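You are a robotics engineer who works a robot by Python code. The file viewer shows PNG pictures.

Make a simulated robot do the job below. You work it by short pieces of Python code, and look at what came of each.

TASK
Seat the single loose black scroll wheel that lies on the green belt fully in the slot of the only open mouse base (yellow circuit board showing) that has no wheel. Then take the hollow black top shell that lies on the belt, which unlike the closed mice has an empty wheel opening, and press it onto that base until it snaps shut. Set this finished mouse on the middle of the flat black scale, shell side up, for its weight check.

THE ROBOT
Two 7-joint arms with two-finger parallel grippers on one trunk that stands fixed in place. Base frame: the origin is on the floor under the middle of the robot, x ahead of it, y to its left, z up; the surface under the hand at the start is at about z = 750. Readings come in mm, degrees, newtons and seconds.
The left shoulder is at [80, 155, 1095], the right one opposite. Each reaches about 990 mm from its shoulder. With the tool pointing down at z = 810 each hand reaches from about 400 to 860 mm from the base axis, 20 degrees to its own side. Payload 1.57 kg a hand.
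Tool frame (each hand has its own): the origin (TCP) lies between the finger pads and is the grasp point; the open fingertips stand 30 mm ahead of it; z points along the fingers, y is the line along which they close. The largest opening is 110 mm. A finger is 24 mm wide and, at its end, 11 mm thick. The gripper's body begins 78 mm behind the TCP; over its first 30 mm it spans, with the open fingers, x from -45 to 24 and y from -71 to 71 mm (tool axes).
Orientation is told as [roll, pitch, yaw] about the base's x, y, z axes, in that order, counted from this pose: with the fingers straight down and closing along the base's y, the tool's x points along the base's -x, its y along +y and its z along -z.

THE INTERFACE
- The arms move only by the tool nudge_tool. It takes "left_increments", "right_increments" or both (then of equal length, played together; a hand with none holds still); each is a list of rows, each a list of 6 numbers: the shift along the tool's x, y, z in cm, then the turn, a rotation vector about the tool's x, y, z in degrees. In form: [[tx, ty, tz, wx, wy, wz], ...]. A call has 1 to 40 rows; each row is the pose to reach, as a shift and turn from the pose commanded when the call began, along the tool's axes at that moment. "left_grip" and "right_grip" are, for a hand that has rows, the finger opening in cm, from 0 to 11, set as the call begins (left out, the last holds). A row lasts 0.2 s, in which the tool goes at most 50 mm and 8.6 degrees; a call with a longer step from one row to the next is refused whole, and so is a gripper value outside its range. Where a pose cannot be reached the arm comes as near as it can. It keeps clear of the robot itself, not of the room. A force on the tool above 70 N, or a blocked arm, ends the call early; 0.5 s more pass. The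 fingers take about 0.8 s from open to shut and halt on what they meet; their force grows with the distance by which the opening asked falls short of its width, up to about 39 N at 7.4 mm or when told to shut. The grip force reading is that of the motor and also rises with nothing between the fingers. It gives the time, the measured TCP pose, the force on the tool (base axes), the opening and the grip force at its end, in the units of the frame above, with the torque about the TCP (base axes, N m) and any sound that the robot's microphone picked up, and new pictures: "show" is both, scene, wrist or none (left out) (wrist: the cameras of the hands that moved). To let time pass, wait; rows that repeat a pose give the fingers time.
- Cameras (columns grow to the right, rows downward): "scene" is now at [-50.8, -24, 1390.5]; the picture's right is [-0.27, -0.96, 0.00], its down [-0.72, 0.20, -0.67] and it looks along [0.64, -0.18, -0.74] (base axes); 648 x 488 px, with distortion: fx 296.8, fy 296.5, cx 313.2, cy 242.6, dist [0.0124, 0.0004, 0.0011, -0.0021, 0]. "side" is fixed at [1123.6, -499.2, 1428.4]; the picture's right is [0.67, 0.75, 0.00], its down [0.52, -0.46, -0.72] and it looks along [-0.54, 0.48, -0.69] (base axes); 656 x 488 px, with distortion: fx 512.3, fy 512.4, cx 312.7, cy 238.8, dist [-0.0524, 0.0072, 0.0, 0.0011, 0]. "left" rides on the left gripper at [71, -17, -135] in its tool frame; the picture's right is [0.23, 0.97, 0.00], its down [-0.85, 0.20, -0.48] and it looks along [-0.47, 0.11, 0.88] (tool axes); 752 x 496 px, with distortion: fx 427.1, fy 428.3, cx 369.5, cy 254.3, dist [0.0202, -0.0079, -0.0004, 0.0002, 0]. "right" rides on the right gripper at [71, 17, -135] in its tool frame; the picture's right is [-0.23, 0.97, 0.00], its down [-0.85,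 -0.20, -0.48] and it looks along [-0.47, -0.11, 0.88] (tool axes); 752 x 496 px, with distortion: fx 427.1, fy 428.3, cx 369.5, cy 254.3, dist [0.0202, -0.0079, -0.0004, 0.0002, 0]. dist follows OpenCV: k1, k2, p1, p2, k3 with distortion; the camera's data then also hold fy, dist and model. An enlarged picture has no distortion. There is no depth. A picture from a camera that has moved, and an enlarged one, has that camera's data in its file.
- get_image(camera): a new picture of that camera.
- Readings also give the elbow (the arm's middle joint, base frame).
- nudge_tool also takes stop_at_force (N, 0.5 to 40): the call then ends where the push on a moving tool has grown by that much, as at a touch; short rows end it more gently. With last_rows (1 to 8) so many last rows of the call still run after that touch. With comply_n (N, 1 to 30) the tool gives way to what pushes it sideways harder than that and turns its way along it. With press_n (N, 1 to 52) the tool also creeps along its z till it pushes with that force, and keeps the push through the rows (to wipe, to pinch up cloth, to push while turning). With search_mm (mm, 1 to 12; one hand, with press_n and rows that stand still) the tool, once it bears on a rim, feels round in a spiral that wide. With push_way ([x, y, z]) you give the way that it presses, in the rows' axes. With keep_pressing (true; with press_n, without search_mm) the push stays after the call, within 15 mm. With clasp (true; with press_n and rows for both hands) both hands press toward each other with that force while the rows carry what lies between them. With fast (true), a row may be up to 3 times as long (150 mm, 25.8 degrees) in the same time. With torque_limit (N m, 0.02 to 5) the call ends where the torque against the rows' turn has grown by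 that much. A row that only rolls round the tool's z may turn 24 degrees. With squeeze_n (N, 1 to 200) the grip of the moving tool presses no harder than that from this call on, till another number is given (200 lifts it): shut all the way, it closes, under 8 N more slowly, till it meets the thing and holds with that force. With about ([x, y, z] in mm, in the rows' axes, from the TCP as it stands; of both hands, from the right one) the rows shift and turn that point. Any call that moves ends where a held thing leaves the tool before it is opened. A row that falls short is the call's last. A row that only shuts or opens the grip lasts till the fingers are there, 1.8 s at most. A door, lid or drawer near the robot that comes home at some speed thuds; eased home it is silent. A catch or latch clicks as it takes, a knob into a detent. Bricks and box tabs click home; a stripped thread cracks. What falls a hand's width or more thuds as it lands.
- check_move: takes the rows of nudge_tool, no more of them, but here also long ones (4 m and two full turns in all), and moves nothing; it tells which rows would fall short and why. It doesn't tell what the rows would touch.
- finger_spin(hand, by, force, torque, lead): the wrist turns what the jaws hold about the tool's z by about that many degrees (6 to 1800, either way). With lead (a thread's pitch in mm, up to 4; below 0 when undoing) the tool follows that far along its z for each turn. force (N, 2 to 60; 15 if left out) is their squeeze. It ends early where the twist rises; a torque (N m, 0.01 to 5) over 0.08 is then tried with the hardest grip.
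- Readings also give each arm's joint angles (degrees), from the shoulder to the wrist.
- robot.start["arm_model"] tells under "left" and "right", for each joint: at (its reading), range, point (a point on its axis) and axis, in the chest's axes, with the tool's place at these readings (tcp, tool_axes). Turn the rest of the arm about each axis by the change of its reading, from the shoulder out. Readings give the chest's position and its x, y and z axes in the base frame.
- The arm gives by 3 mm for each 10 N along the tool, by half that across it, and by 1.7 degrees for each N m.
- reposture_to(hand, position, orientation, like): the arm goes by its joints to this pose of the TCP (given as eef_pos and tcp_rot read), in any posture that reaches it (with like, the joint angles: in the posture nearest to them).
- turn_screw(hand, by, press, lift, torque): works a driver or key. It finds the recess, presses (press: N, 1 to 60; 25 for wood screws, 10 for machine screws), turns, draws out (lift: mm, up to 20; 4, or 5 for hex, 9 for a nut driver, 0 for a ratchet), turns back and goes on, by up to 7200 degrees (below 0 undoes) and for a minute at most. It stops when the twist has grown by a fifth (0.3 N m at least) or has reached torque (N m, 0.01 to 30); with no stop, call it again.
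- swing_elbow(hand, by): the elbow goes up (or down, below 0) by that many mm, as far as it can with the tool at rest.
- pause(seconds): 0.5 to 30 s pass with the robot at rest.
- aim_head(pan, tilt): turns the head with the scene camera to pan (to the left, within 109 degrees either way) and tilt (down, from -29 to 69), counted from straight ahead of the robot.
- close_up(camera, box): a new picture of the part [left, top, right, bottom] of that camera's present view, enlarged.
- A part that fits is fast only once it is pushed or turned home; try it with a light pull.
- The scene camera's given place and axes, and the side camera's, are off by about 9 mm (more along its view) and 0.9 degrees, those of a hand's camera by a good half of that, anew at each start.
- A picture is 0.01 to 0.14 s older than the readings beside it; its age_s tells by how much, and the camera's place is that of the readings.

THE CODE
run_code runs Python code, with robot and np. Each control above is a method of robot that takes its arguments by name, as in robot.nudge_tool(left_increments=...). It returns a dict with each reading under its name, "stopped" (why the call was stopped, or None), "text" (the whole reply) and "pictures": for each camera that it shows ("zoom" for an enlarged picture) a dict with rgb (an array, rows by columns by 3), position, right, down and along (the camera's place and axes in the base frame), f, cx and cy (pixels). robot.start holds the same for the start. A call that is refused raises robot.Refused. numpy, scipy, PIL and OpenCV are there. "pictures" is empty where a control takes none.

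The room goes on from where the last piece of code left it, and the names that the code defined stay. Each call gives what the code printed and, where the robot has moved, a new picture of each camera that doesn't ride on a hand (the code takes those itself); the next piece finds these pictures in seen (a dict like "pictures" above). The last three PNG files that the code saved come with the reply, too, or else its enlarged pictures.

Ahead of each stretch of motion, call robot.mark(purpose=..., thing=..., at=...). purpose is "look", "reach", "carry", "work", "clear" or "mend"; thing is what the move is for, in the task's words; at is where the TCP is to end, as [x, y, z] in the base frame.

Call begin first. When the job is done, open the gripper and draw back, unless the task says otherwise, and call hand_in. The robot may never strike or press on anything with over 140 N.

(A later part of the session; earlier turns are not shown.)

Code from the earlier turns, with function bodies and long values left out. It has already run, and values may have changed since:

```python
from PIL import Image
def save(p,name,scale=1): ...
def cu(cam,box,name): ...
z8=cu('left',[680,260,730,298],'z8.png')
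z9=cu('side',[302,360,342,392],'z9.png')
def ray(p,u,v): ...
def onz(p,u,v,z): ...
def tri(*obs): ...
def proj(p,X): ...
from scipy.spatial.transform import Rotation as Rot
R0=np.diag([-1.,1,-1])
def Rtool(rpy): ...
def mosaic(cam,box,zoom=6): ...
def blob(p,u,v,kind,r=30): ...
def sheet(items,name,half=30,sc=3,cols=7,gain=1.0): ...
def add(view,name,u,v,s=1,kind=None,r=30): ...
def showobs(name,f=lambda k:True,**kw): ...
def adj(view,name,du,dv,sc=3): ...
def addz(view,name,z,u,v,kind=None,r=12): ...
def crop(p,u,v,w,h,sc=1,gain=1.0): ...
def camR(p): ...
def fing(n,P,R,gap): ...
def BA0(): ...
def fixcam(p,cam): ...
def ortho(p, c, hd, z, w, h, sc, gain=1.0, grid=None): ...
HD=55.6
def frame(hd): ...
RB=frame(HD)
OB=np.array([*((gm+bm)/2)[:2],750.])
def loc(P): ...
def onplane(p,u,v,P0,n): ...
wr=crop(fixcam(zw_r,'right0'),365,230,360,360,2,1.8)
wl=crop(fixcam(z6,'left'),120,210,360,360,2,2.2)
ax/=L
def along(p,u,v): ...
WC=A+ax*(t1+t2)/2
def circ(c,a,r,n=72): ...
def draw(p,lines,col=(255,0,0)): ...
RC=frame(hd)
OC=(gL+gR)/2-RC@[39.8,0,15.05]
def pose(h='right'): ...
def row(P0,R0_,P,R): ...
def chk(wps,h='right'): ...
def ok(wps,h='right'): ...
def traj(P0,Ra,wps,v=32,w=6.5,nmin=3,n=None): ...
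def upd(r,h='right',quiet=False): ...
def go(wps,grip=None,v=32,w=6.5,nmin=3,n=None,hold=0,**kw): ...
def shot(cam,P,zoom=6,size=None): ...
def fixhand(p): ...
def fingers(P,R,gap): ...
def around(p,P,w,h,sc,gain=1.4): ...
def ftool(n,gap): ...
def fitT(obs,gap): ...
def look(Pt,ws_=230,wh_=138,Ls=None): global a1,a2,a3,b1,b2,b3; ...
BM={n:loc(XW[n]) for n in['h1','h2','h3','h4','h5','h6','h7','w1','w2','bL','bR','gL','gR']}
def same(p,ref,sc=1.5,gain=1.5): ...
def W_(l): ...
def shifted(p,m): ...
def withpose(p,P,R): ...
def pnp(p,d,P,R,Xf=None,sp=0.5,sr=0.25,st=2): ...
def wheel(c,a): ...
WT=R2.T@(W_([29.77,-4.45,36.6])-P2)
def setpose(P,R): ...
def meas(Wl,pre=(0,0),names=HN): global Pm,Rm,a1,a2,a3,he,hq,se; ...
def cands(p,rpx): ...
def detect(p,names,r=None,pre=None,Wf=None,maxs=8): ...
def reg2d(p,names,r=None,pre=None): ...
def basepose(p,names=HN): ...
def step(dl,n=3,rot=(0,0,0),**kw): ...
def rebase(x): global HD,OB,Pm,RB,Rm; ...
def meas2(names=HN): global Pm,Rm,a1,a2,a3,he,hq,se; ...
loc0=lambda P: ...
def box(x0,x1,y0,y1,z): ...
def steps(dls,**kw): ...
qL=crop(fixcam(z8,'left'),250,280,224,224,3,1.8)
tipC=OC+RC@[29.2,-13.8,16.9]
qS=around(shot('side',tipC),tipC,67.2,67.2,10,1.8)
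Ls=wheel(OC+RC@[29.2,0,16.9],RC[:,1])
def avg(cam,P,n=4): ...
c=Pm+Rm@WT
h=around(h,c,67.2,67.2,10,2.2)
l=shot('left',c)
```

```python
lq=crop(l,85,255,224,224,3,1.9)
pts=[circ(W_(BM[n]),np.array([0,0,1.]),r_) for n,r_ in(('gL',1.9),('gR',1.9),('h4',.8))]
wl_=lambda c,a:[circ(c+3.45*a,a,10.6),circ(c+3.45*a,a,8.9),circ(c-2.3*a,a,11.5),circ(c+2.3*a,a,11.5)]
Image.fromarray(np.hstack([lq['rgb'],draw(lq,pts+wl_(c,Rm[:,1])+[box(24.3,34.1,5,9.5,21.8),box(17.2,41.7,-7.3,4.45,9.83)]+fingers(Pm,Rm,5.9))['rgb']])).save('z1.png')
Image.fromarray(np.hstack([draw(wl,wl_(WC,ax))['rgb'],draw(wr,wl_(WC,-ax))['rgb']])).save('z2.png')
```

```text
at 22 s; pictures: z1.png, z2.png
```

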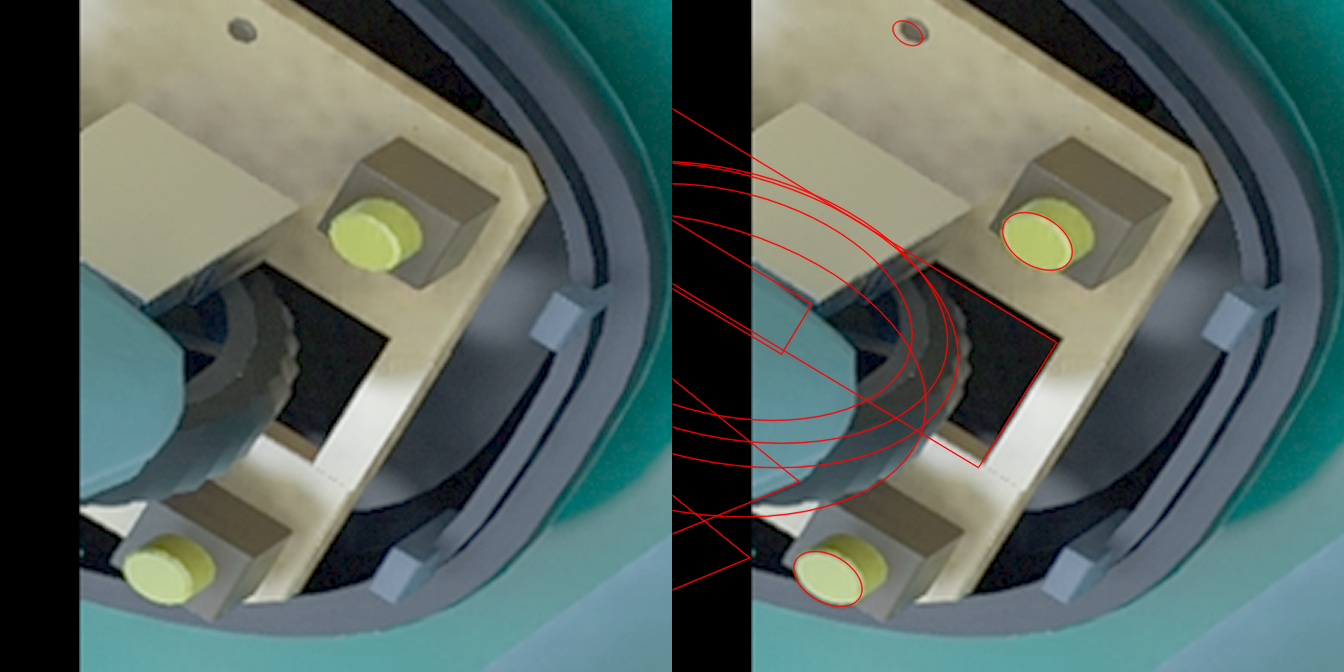

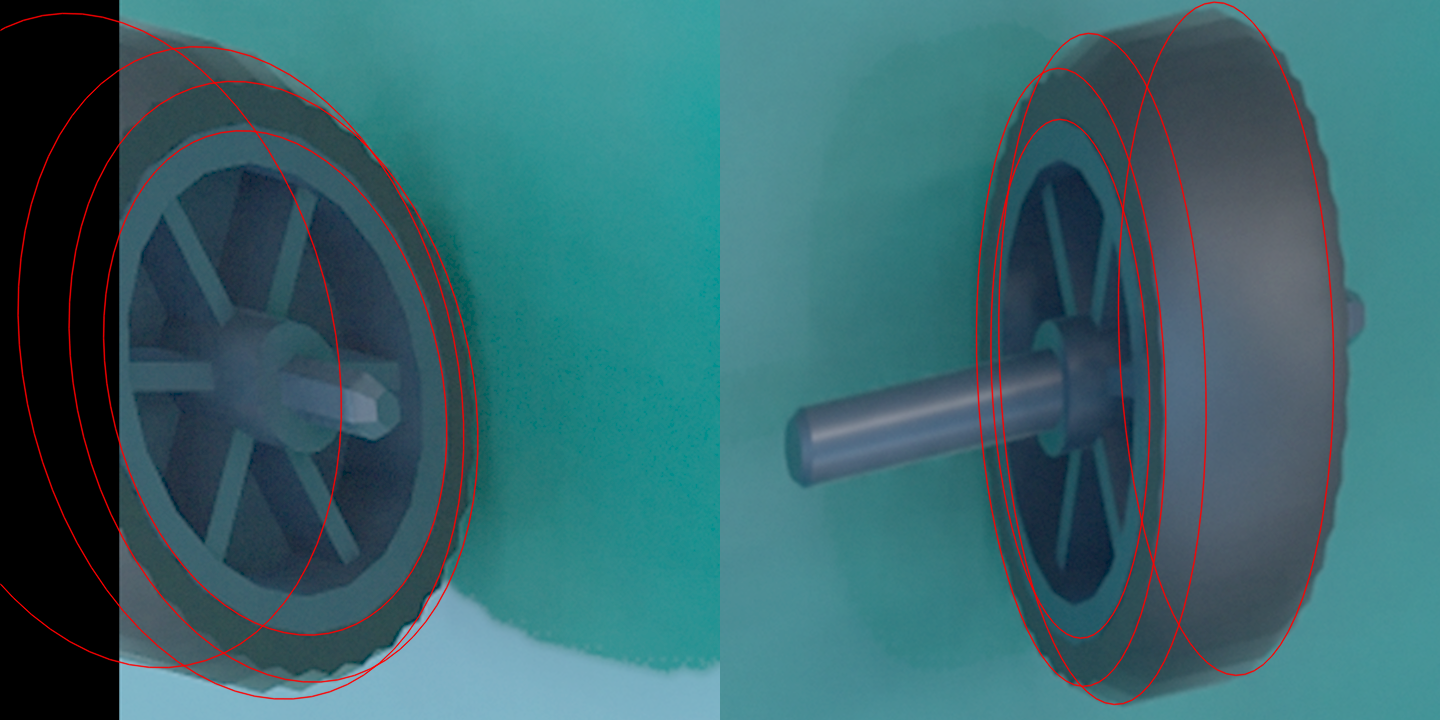

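```python
WT=WT+Rm.T@(RB@[0.1,-0.08,-0.75])
robot.mark(purpose='work',thing='seat the scroll wheel in the slot of the mouse base',at=[float(x) for x in Pm+RB@[0.2,2.6,0.4]])
r=steps([(0.1,0,0.4,.6),(0.2,0.3,0.55,1.2),(0.2,1.0,0.6,1.4),(0.2,1.8,0.65,1.5),(0.2,2.6,0.7,1.6)])
meas2()
```

```text
time: 23.2
right_eef_pos: [819.0, -224.3, 804.2]
right_tcp_rot: [0.4, -9.6, 60.2]
right_ft_force: [0.1, -0.7, 1.7]
right_torque: [-0.02, -0.01, -0.02]
right_finger_gap: 5.5
right_grasp_force: 16.2
right_joint angles: [14.7, 75.6, 19.4, 37.9, -20.7, 63.9, -62.6]
right_elbow: [461.3, -249.7, 1143.9]
right joints allow a turn about the tool's z of: [250.0, -110.0]
base moved [0.08 1.53 1.53] ['h1', 'h2', 'h3', 'h5', 'h6', 'h7'] 3.12
['h1', 'h2', 'h3', 'h4', 'h5', 'h6', 'h7']
pnp [ 0.46  0.23 -0.41 -0.09 -0.03  0.45] res px [-0.06 -0.12 -0.09  0.06  0.26  0.05  0.1  -0.06 -0.25 -0.01 -0.01 -0.21
  0.04  0.33]
wheel local [29.2  -1.56 17.23] axis [ 0.92 57.29  0.32]
['h1', 'h2', 'h4'] shift [-0.36 -0.42] spread [0.23 0.15]
at 23 s; pictures: scene, side, z1.png, z2.png
```

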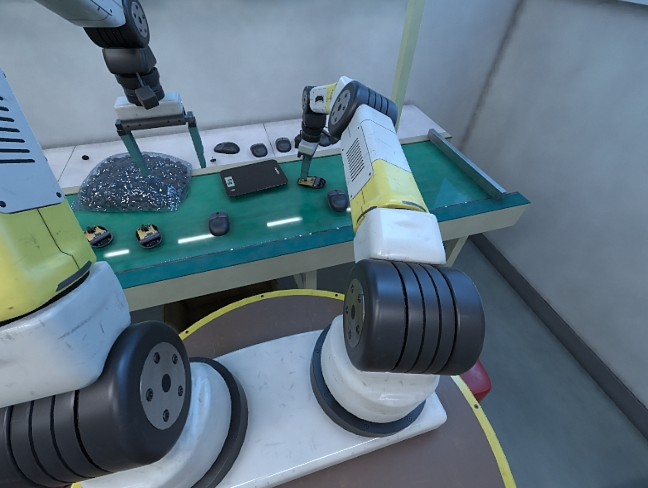

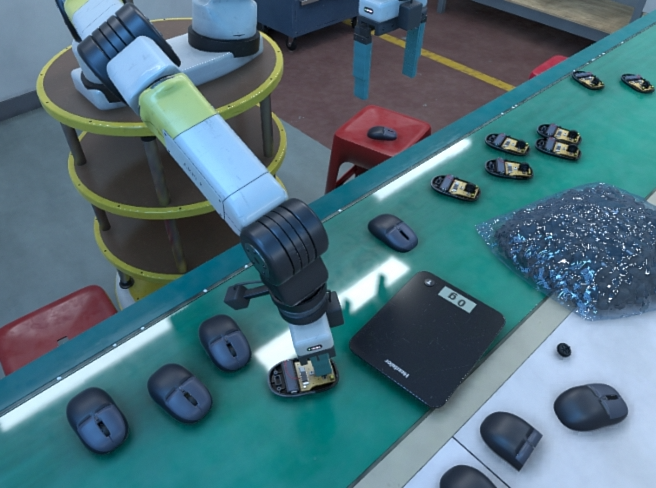

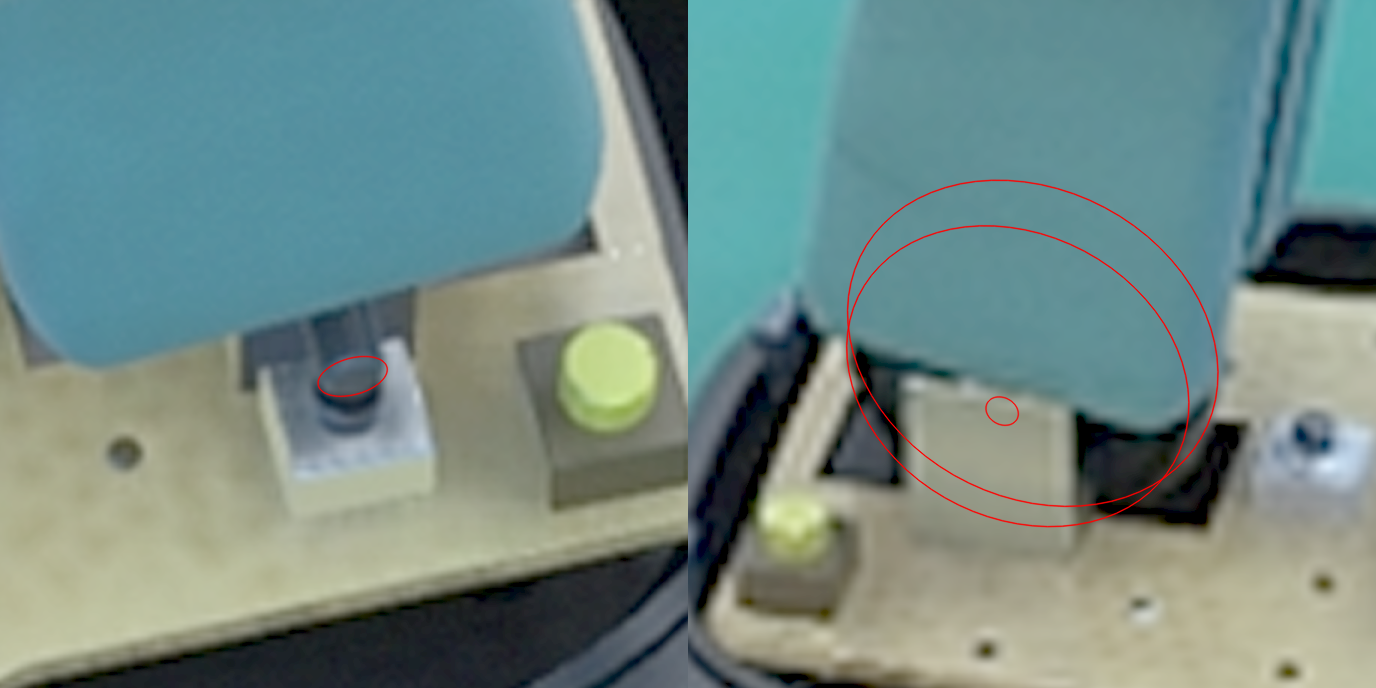

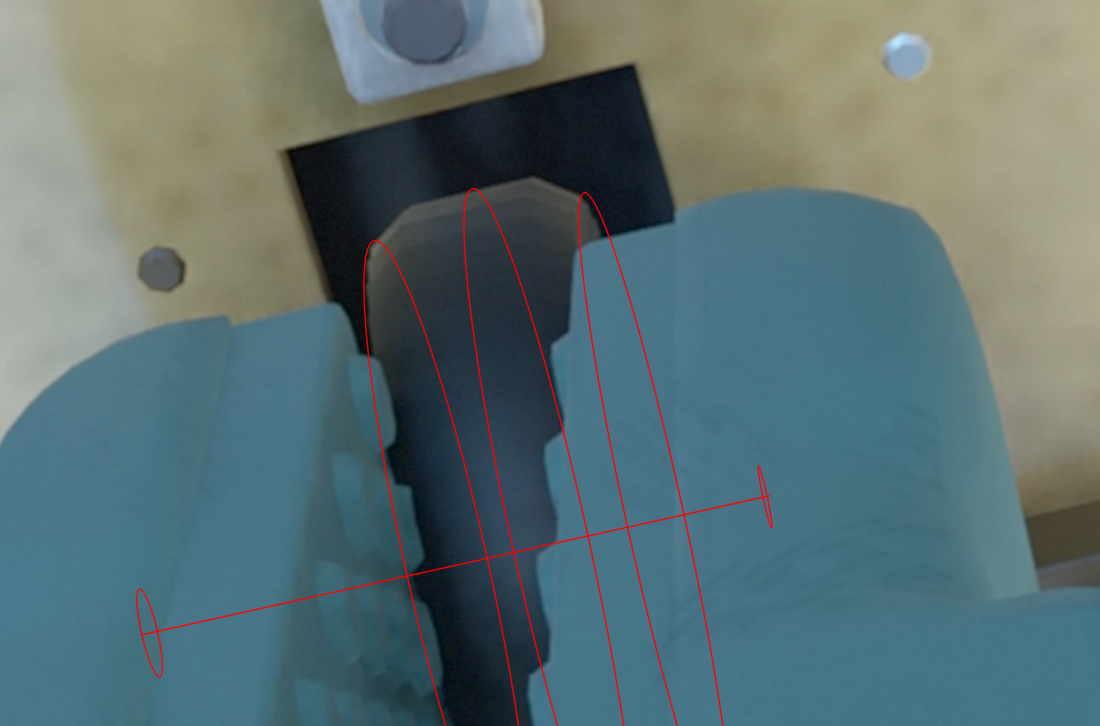

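```python
robot.mark(purpose='work',thing='seat the scroll wheel in the slot of the mouse base',at=[float(x) for x in Pm+RB@[0,0.4,0.4]])
r=steps([(0,0.1,0.45,.5),(0,0.4,0.85,.9),(0,0.4,0.85,.9),(0,0.4,0.85,.9)])
meas2()
```

```text
time: 24.1
right_eef_pos: [818.0, -223.9, 804.2]
right_tcp_rot: [0.6, -9.9, 61.2]
right_ft_force: [0.1, 0.2, -0.3]
right_mean force: [0.16, 0.02, -0.33]
right_torque: [0.0, 0.01, -0.01]
right_finger_gap: 5.5
right_grasp_force: 15.8
right_joint angles: [14.8, 75.8, 19.7, 37.4, -20.6, 64.4, -63.7]
right_elbow: [459.1, -249.7, 1144.7]
right joints allow a turn about the tool's z of: [250.0, -110.0]
base moved [0.66 0.58 0.71] ['h1', 'h3', 'h5', 'h6', 'h7'] 0.41
['h1', 'h2', 'h3', 'h4', 'h5', 'h6', 'h7']
pnp [ 1.34  0.38  0.15 -0.14 -0.06  0.09] res px [-0.01 -0.09  0.07  0.01  0.26  0.05 -0.08 -0.08 -0.35  0.02  0.04 -0.21
  0.01  0.34]
wheel local [29.12 -1.97 17.81] axis [ 0.96 57.29  0.47]
['h1', 'h2', 'h4'] shift [-0.19 -0.07] spread [0.4  0.09]
at 24 s; pictures: scene, side, z1.png, z2.png
```

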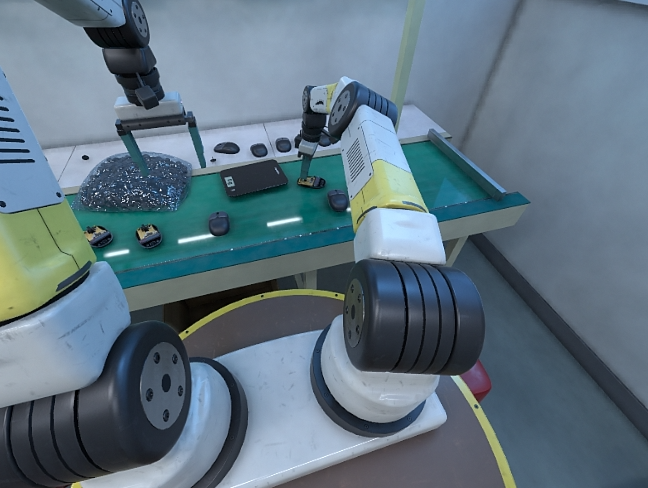

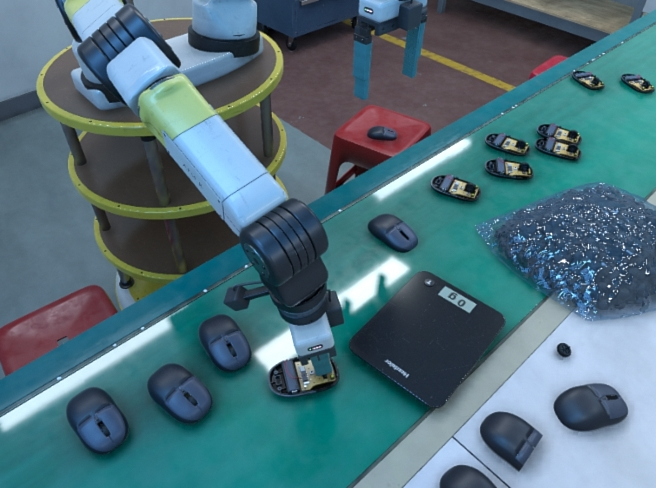

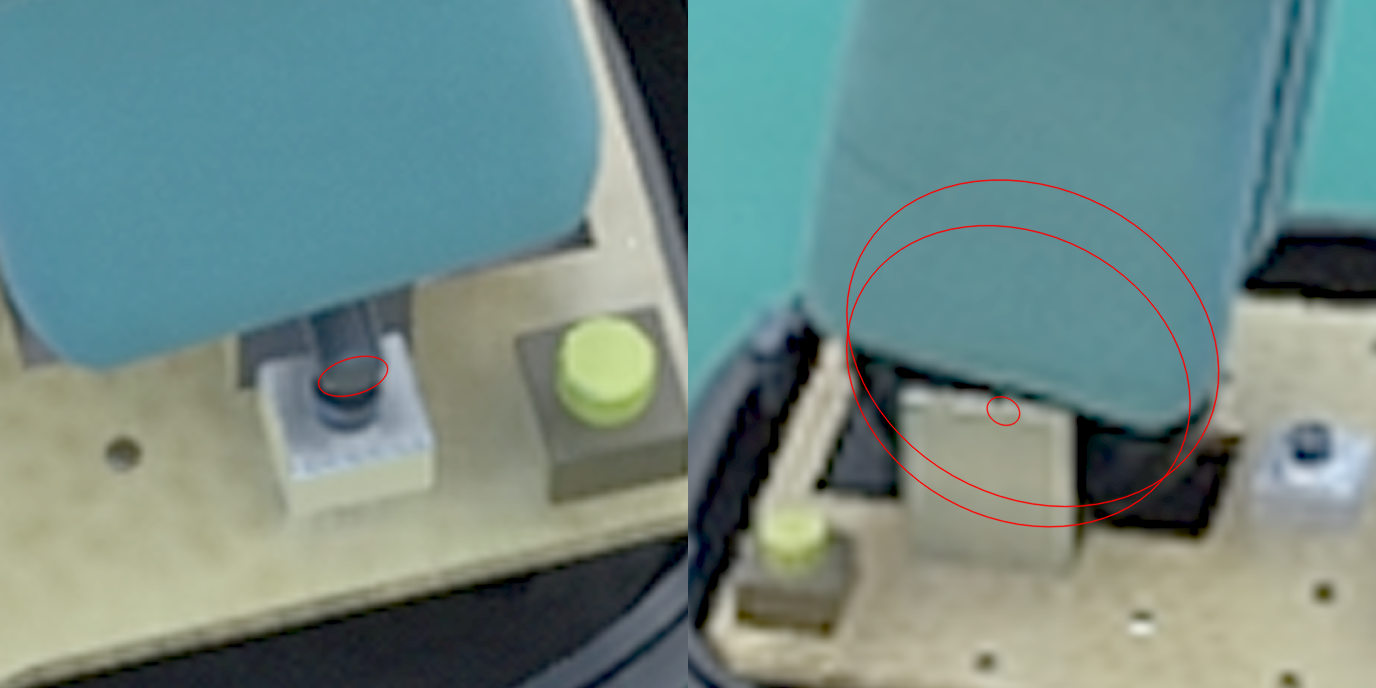

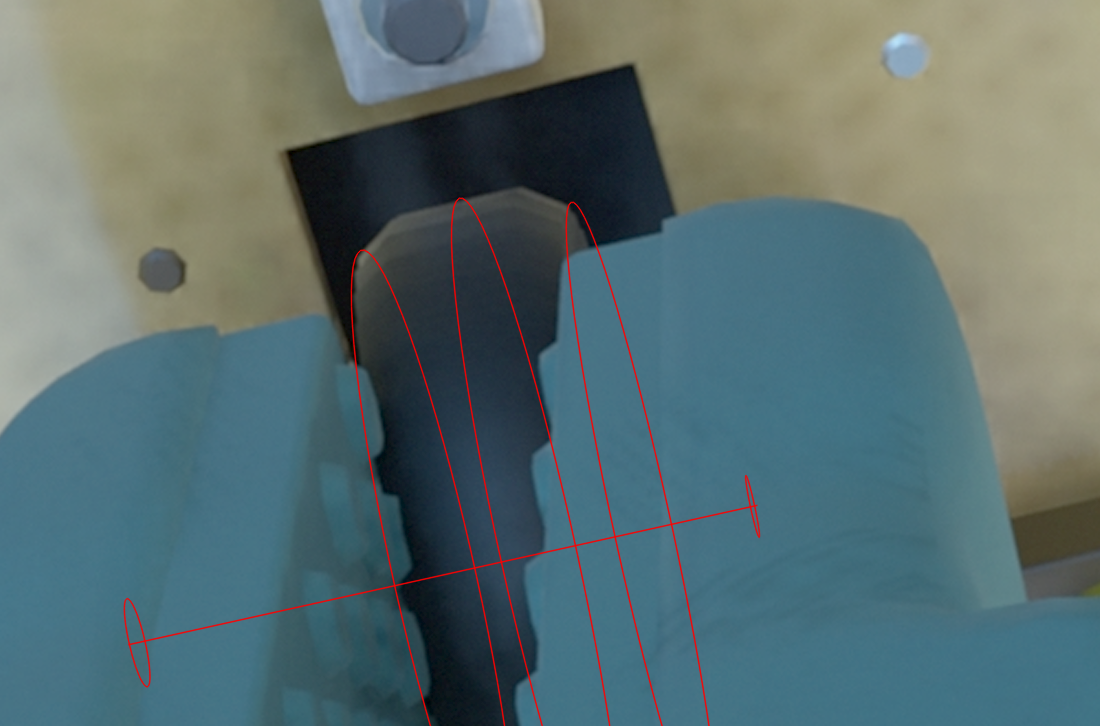

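```python
robot.mark(purpose='work',thing='seat the scroll wheel in the slot of the mouse base',at=[float(x) for x in Pm+RB@[0,3.6,-0.5]])
r=steps([(0,0.5,-0.22,.5),(-0.02,1.2,-0.32,.9),(-0.04,2.0,-0.4,1.2),(-0.06,2.8,-0.45,1.4),(-0.08,3.6,-0.5,1.6)])
meas2()
```

```text
time: 25.6
right_eef_pos: [815.3, -221.3, 804.3]
right_tcp_rot: [0.6, -10.0, 63.0]
right_ft_force: [-0.4, -0.2, 0.0]
right_torque: [0.01, 0.0, 0.0]
right_finger_gap: 5.5
right_grasp_force: 16.4
right_joint angles: [15.0, 75.3, 19.9, 38.5, -20.8, 64.1, -65.2]
right_elbow: [459.1, -253.2, 1146.0]
right joints allow a turn about the tool's z of: [250.0, -110.0]
base moved [-0.39  1.85  2.32] ['h1', 'h3'] 0.16
['h1', 'h2', 'h3', 'h4', 'h5', 'h6', 'h7']
pnp [ 1.69 -0.72  0.02 -0.22 -0.03 -0.01] res px [ 0.06 -0.01  0.03 -0.01  0.28 -0.01  0.   -0.07 -0.37 -0.05 -0.2  -0.22
  0.1   0.54]
wheel local [29.69 -2.07 17.79] axis [ 1.58 57.27  0.47]
['h1', 'h2', 'h4'] shift [-0.26  0.03] spread [0.24 0.21]
at 26 s; pictures: scene, side, z1.png, z2.png
```

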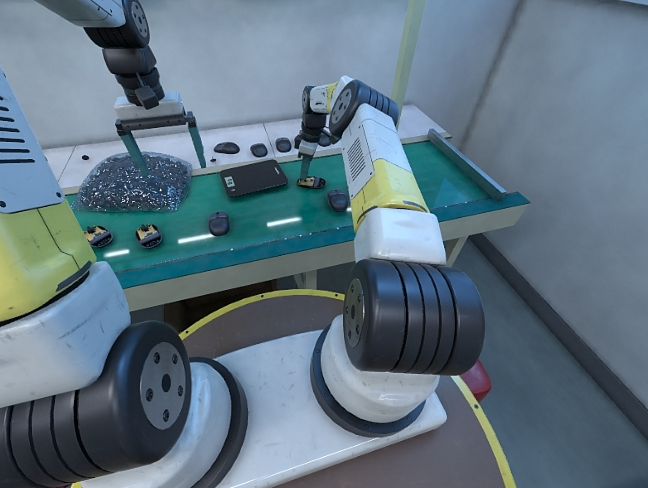

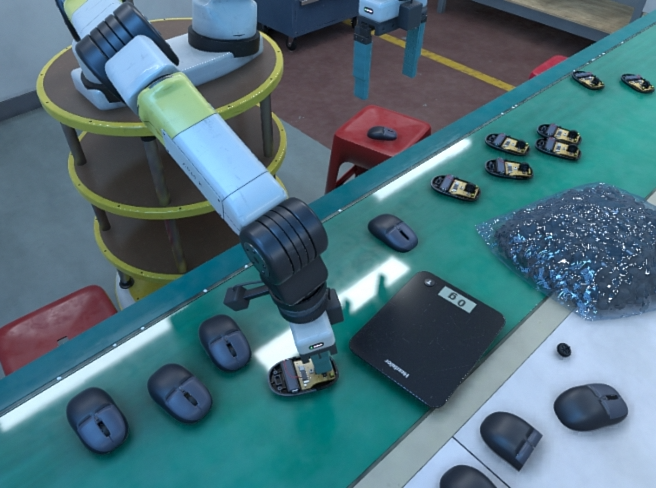

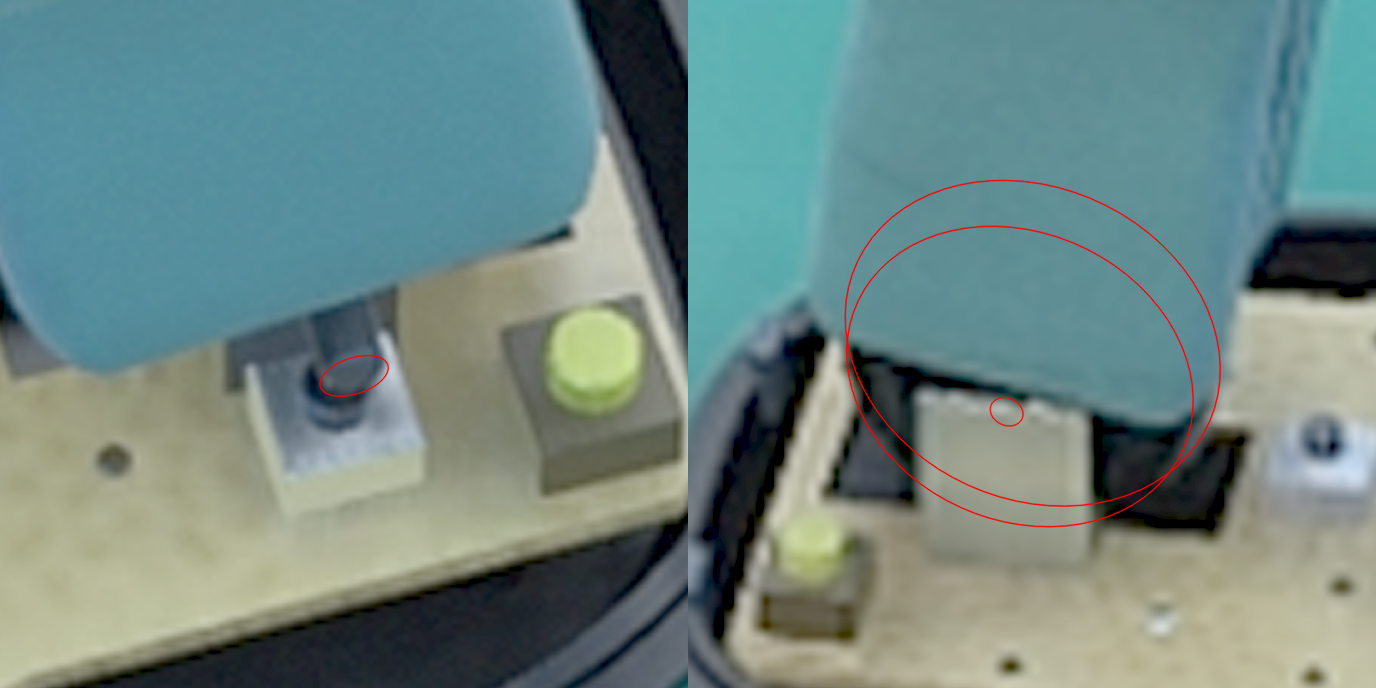

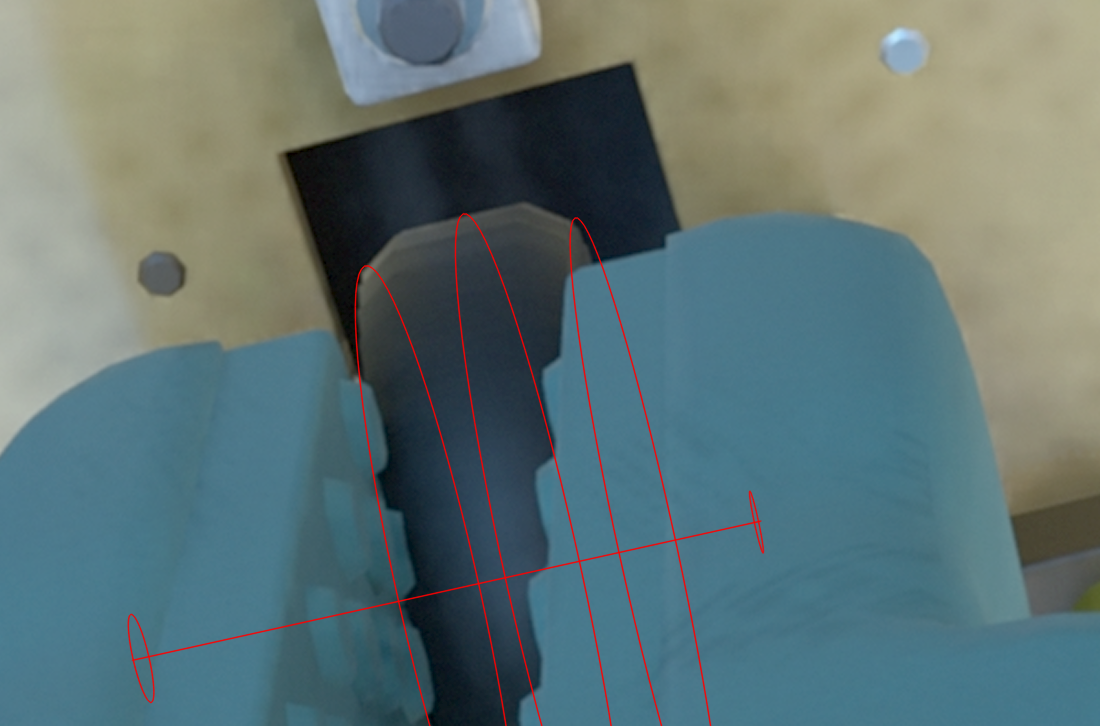

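```python
def steps(dls,**kw):
    rows=[]
    for d in dls:
        yaw=d[3] if len(d)>3 else 0;roll=d[4] if len(d)>4 else 0
        Rn=frame(yaw)@Rot.from_rotvec(np.radians(roll)*RB[:,0]).as_matrix()@Rm;c=Pm+Rm@WT+RB@np.array(d[:3],float)
        rows.append([float(x) for x in row(Pm,Rm,c-Rn@WT,Rn)])
    r=upd(robot.nudge_tool(right_increments=rows,**kw));print('force local',RB.T@np.array(r.get('right_mean force',r['right_ft_force'])));return r
robot.mark(purpose='work',thing='seat the scroll wheel in the slot of the mouse base',at=[float(x) for x in Pm+RB@[-0.5,3.6,-0.8]])
r=steps([(-0.25,0,-0.3,.8,-.7),(-0.5,0,-0.8,1.6,-1.4),(-0.5,0.3,-1.4,1.8,-1.5),(-0.5,1.0,-1.7,1.9,-1.5),(-0.5,1.7,-1.7,1.9,-1.5),(-0.5,2.4,-1.7,1.9,-1.5),(-0.5,3.0,-1.7,1.9,-1.5)])
meas2()
```

```text
time: 27.3
right_eef_pos: [811.7, -221.8, 803.6]
right_tcp_rot: [-1.3, -10.3, 65.0]
right_ft_force: [1.7, -0.7, 2.3]
right_torque: [0.01, -0.03, -0.01]
right_finger_gap: 5.5
right_grasp_force: 16.4
right_joint angles: [15.9, 72.9, 20.0, 44.4, -21.4, 59.6, -65.9]
right_elbow: [452.6, -257.7, 1160.7]
right joints allow a turn about the tool's z of: [260.0, -110.0]
force local [ 0.09 -1.84  2.3 ]
base moved [-0.55  2.34  0.36] ['h1', 'h2', 'h3', 'h5', 'h6', 'h7'] 0.47
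['h1', 'h2', 'h3', 'h4', 'h5', 'h6', 'h7']
pnp [ 1.45  0.12 -0.25 -0.09 -0.03  0.14] res px [-0.07 -0.06 -0.01  0.04  0.22  0.02  0.09 -0.06 -0.44  0.02  0.03 -0.26
  0.05  0.3 ]
wheel local [29.15 -1.93 16.87] axis [ 0.11 57.28 -1.35]
['h1', 'h2', 'h4'] shift [-0.09  0.04] spread [0.18 0.2 ]
at 27 s; pictures: scene, side, z1.png, z2.png
```

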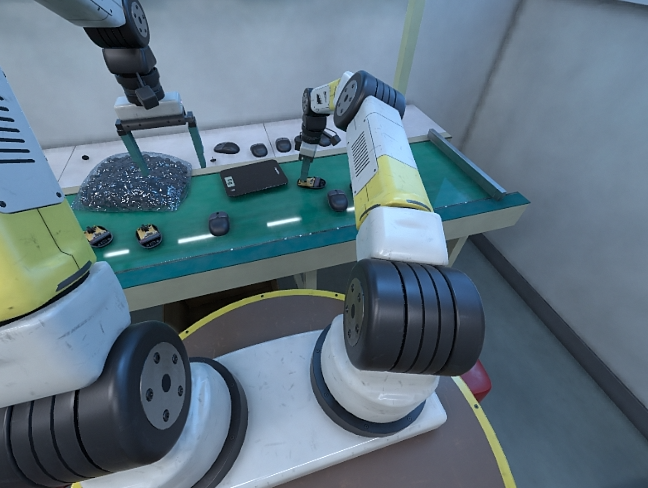

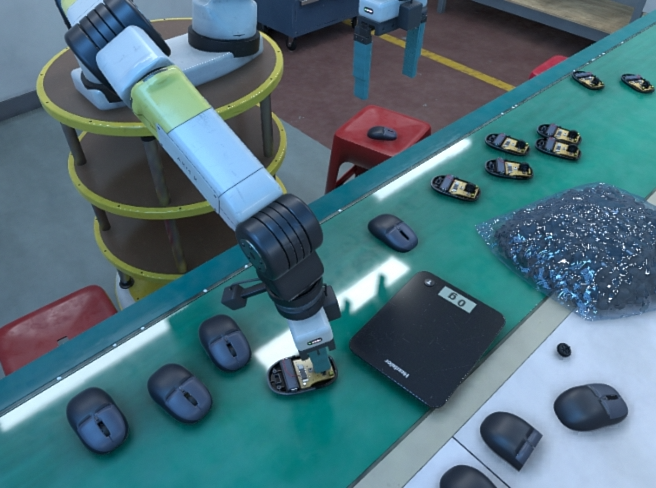

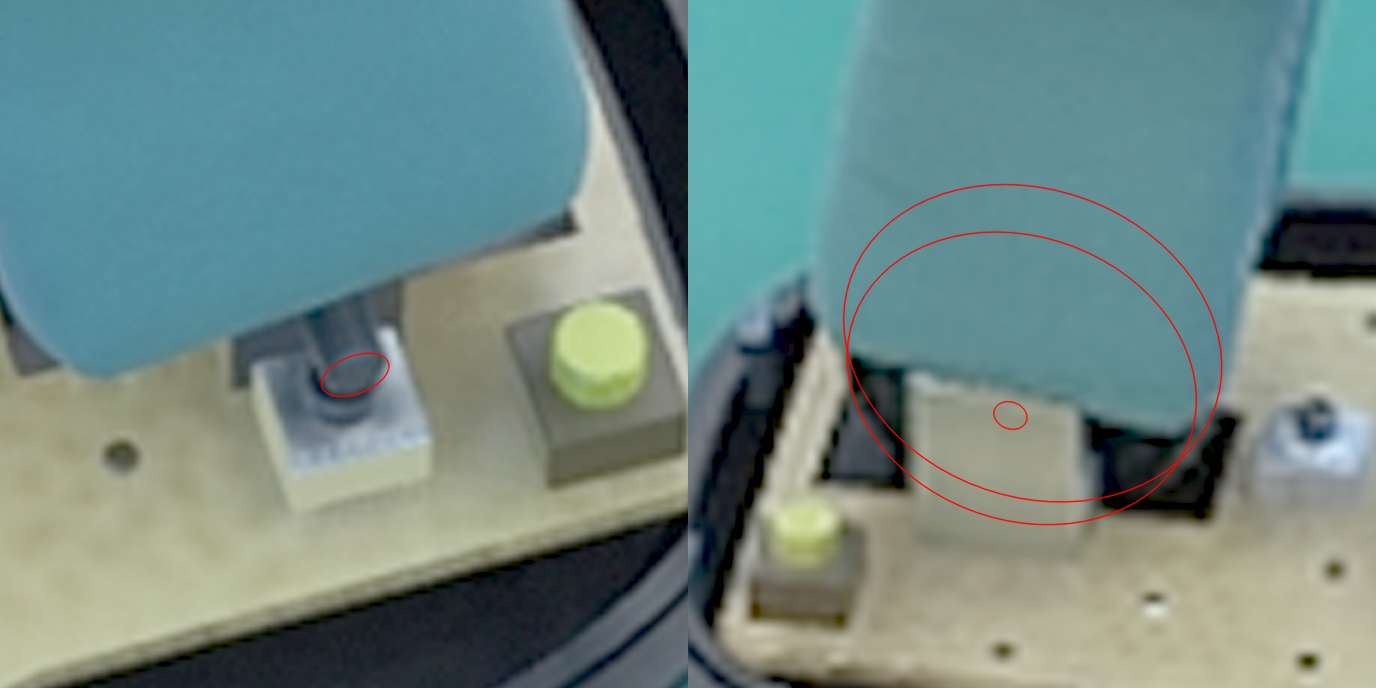

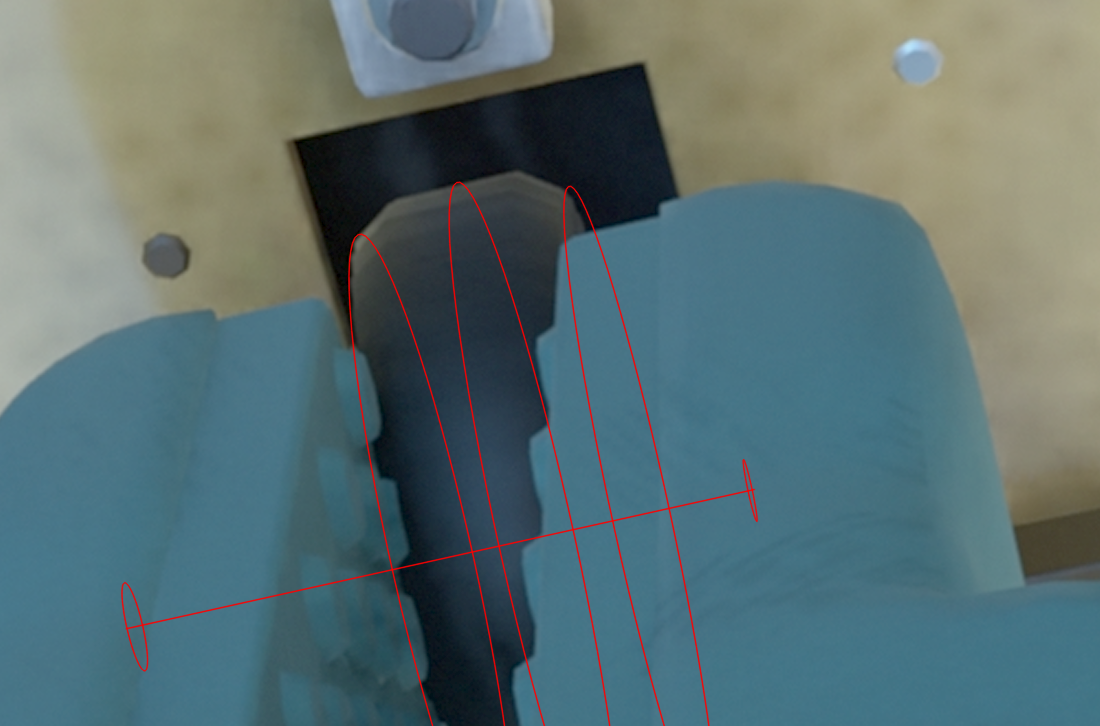

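```python
robot.mark(purpose='work',thing='seat the scroll wheel in the slot of the mouse base',at=[float(x) for x in Pm+RB@[0,2.8,0.4]])
r=steps([(0,0.1,0.7,0.1),(0,0.6,1.15,0.2),(0,1.3,1.28,0.35),(0,2.1,1.36,0.5),(0,2.8,1.4,0.6)])
meas2()
```

```text
time: 28.6
right_eef_pos: [809.2, -220.7, 803.6]
right_tcp_rot: [-1.2, -9.7, 65.6]
right_ft_force: [0.5, 0.4, -0.3]
right_torque: [0.02, 0.03, -0.03]
right_finger_gap: 5.5
right_grasp_force: 16.2
right_joint angles: [15.7, 72.4, 19.7, 45.4, -21.7, 59.5, -65.8]
right_elbow: [454.9, -257.6, 1162.1]
right joints allow a turn about the tool's z of: [260.0, -110.0]
force local [ 0.57 -0.28 -0.3 ]
base moved [-0.08  2.09  1.73] ['h1', 'h2', 'h3', 'h5'] 0.29
['h1', 'h2', 'h3', 'h4', 'h5', 'h6', 'h7']
pnp [ 1.14  0.65  0.2  -0.1  -0.03  0.2 ] res px [-0.03 -0.14 -0.09  0.09  0.34  0.01  0.08 -0.   -0.28 -0.16 -0.05 -0.12
  0.05  0.43]
wheel local [29.12 -1.54 17.26] axis [ 1.15 57.27 -1.25]
['h1', 'h2', 'h4'] shift [-0.15 -0.3 ] spread [0.34 0.32]
at 29 s; pictures: scene, side, z1.png, z2.png
```

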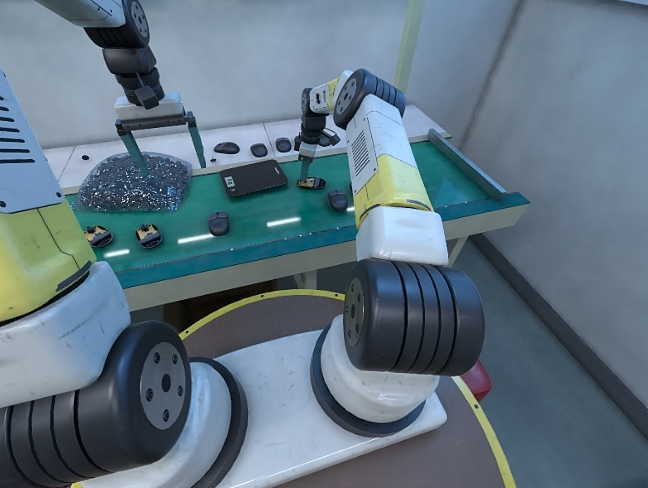

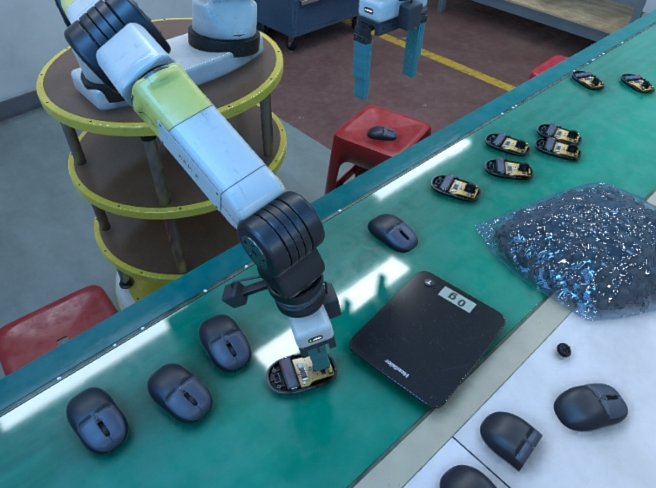

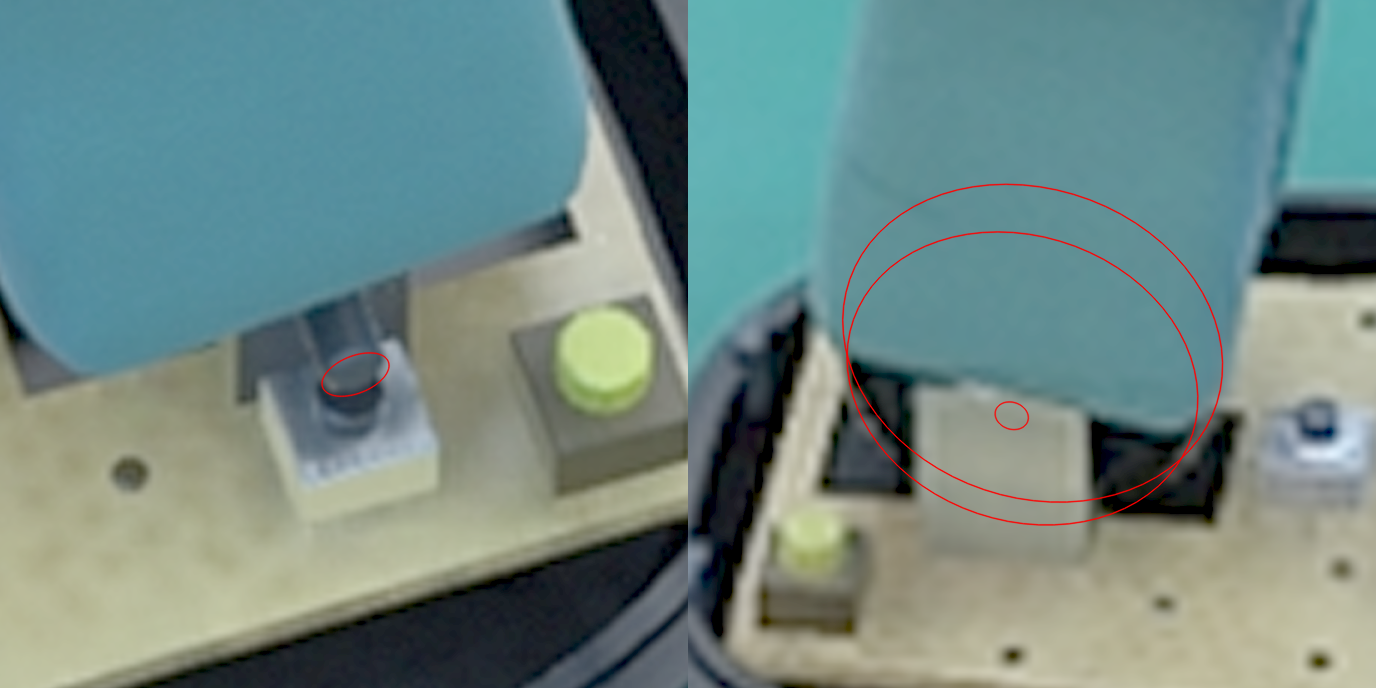

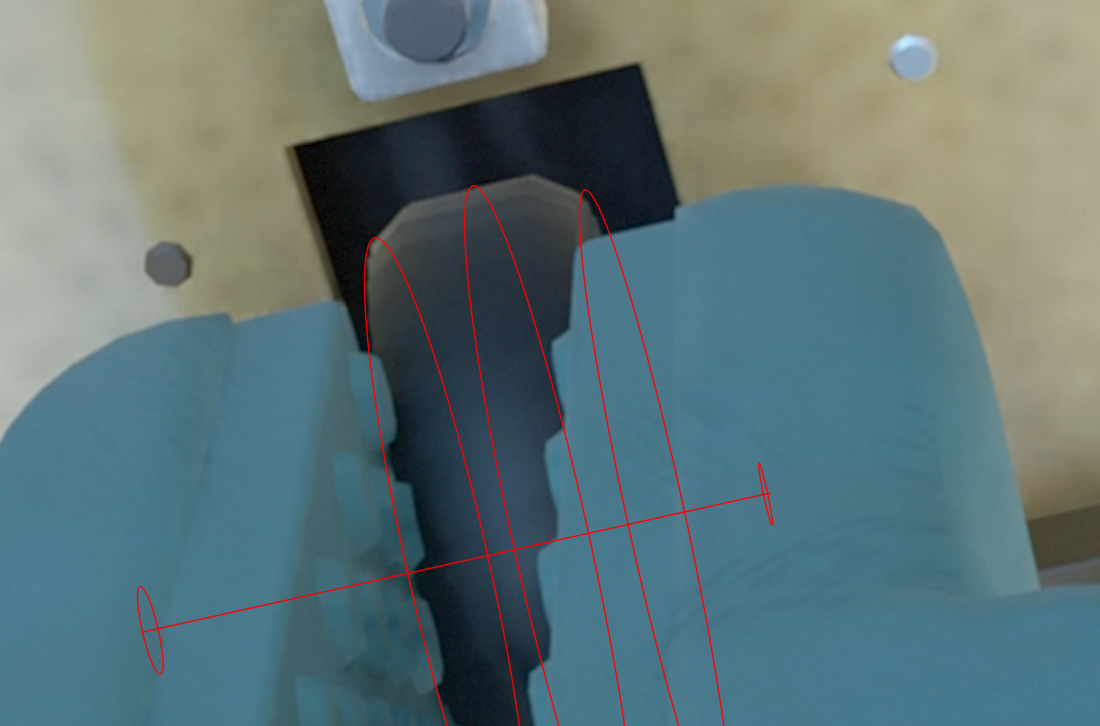

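```python
c=Pm+Rm@WT;print(c,OB,HD)
l=avg('left',c,3);lq=around(l,c+[0,0,2],168,168,4,1.9)
pts=[circ(W_(BM[n]),np.array([0,0,1.]),r_) for n,r_ in(('gL',1.9),('gR',1.9),('h4',.8))]
pad=[[Pm+Rm@np.array(q) for q in[(11.7,6.55,30),(-11.7,6.55,30),(-11.7,3.55,30),(-11.7,3.55,20)]]]
Image.fromarray(np.hstack([lq['rgb'],draw(lq,pts+wl_(c,Rm[:,1])+[box(24.3,34.1,5,9.5,21.8),box(17.2,41.7,-7.3,4.45,9.83)]+pad)['rgb']])).save('z1.png')
for q in pad[0]: print(loc(q))
e=crop(fixcam(z9,'side'),337,160,130,130,6,2.6);save(e,'z2.png')
```

```text
[ 813.51 -214.99  767.26] [ 800.61 -241.14  750.  ] 66.7543423652602
[16.82  5.37 22.13]
[39.89  4.99 26.04]
[39.83  2.   26.11]
[38.16  2.24 35.96]
at 29 s; pictures: z1.png, z2.png
```

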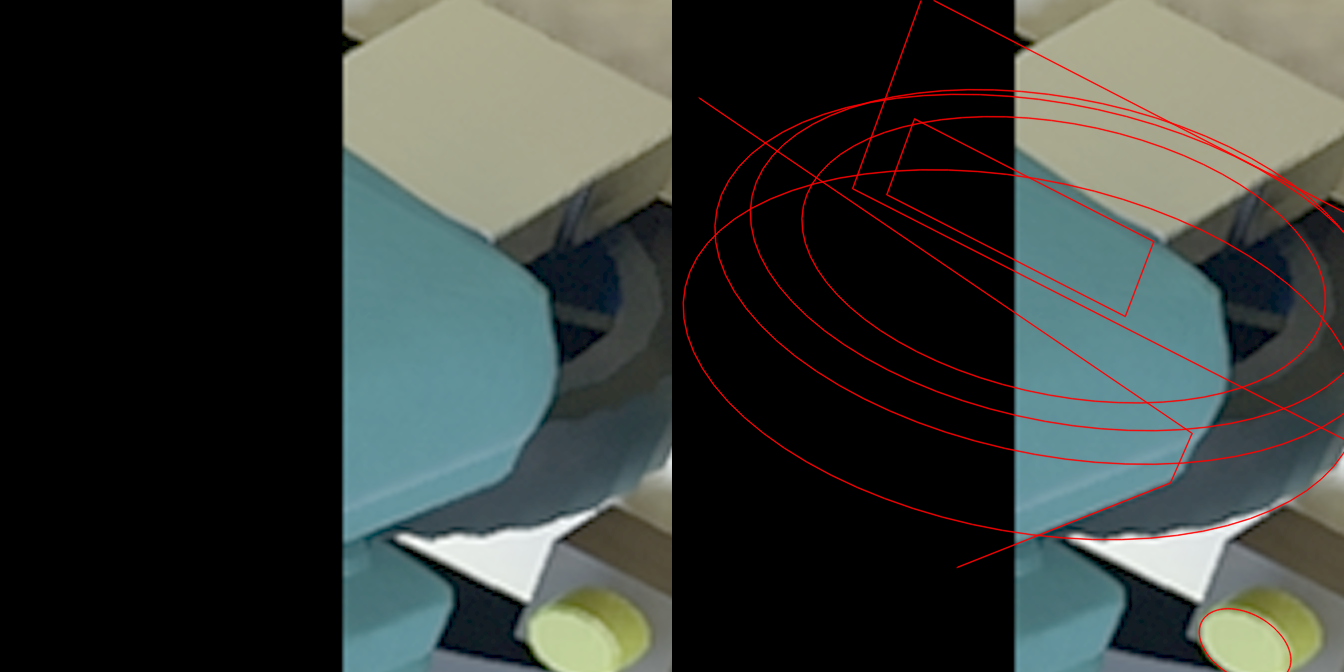

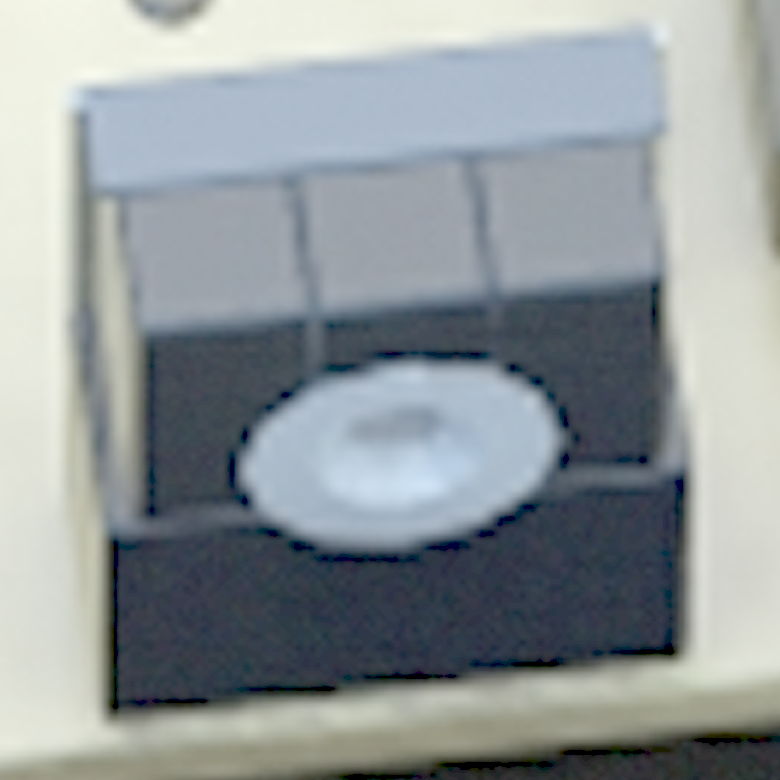

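```python
def steps(dls,**kw):
    rows=[]
    for d in dls:
        d=list(d)+[0]*(6-len(d));yaw,roll,pit=d[3:]
        Rn=frame(yaw)@Rot.from_rotvec(np.radians(roll)*RB[:,0]).as_matrix()@Rm@Rot.from_rotvec([0,np.radians(pit),0]).as_matrix();c=Pm+Rm@WT+RB@np.array(d[:3],float)
        rows.append([float(x) for x in row(Pm,Rm,c-Rn@WT,Rn)])
    print('end rpy',Rot.from_matrix(Rn@R0.T).as_euler('xyz',degrees=True))
    c=robot.check_move(right_increments=rows)
    if 'every row' not in c['text']: raise Exception(c['text'])
    r=upd(robot.nudge_tool(right_increments=rows,**kw));print('force local',RB.T@np.array(r.get('right_mean force',r['right_ft_force'])));return r
robot.mark(purpose='work',thing='seat the scroll wheel in the slot of the mouse base',at=[float(x) for x in Pm+RB@[6,2.2,0.5]])
r=steps([(0,0,0,.2,0,1),(0,0,0,.5,0,3),(0,0.1,0,.8,0,5.5),(0,0.2,0,1.0,0,7.8),(0,0.5,0,1.2,0,9),(0,1.1,0,1.4,0,9.3),(0,1.7,0,1.6,0,9.3),(0,2.2,0,1.7,0,9.3)])
meas2()
```

```text
end rpy [-1.25 -0.32 67.31]
time: 30.3
right_eef_pos: [809.8, -214.8, 804.2]
right_tcp_rot: [-1.1, -0.8, 67.2]
right_ft_force: [-0.7, -0.6, 0.3]
right_torque: [0.05, 0.0, -0.01]
right_finger_gap: 5.5
right_grasp_force: 16.0
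right_joint angles: [10.0, 75.2, 15.1, 38.6, -25.5, 66.3, -63.4]
right_elbow: [465.6, -220.4, 1147.6]
right joints allow a turn about the tool's z of: [250.0, -110.0]
force local [-0.83  0.41  0.3 ]
base moved [-0.11  1.4   1.62] ['h1', 'h2', 'h3', 'h5', 'h6'] 0.32
['h1', 'h2', 'h3', 'h4', 'h5', 'h6', 'h7']
pnp [ 0.76  0.32  0.03 -0.1  -0.06  0.17] res px [ 0.05 -0.09 -0.05  0.02  0.34  0.07  0.05 -0.11 -0.52 -0.18 -0.08 -0.04
  0.07  0.44]
wheel local [28.7  -1.6  17.21] axis [ 1.02 57.27 -1.19]
['h1', 'h2', 'h4'] shift [-0.36 -0.1 ] spread [0.07 0.15]
at 30 s; pictures: scene, side, z1.png, z2.png
```

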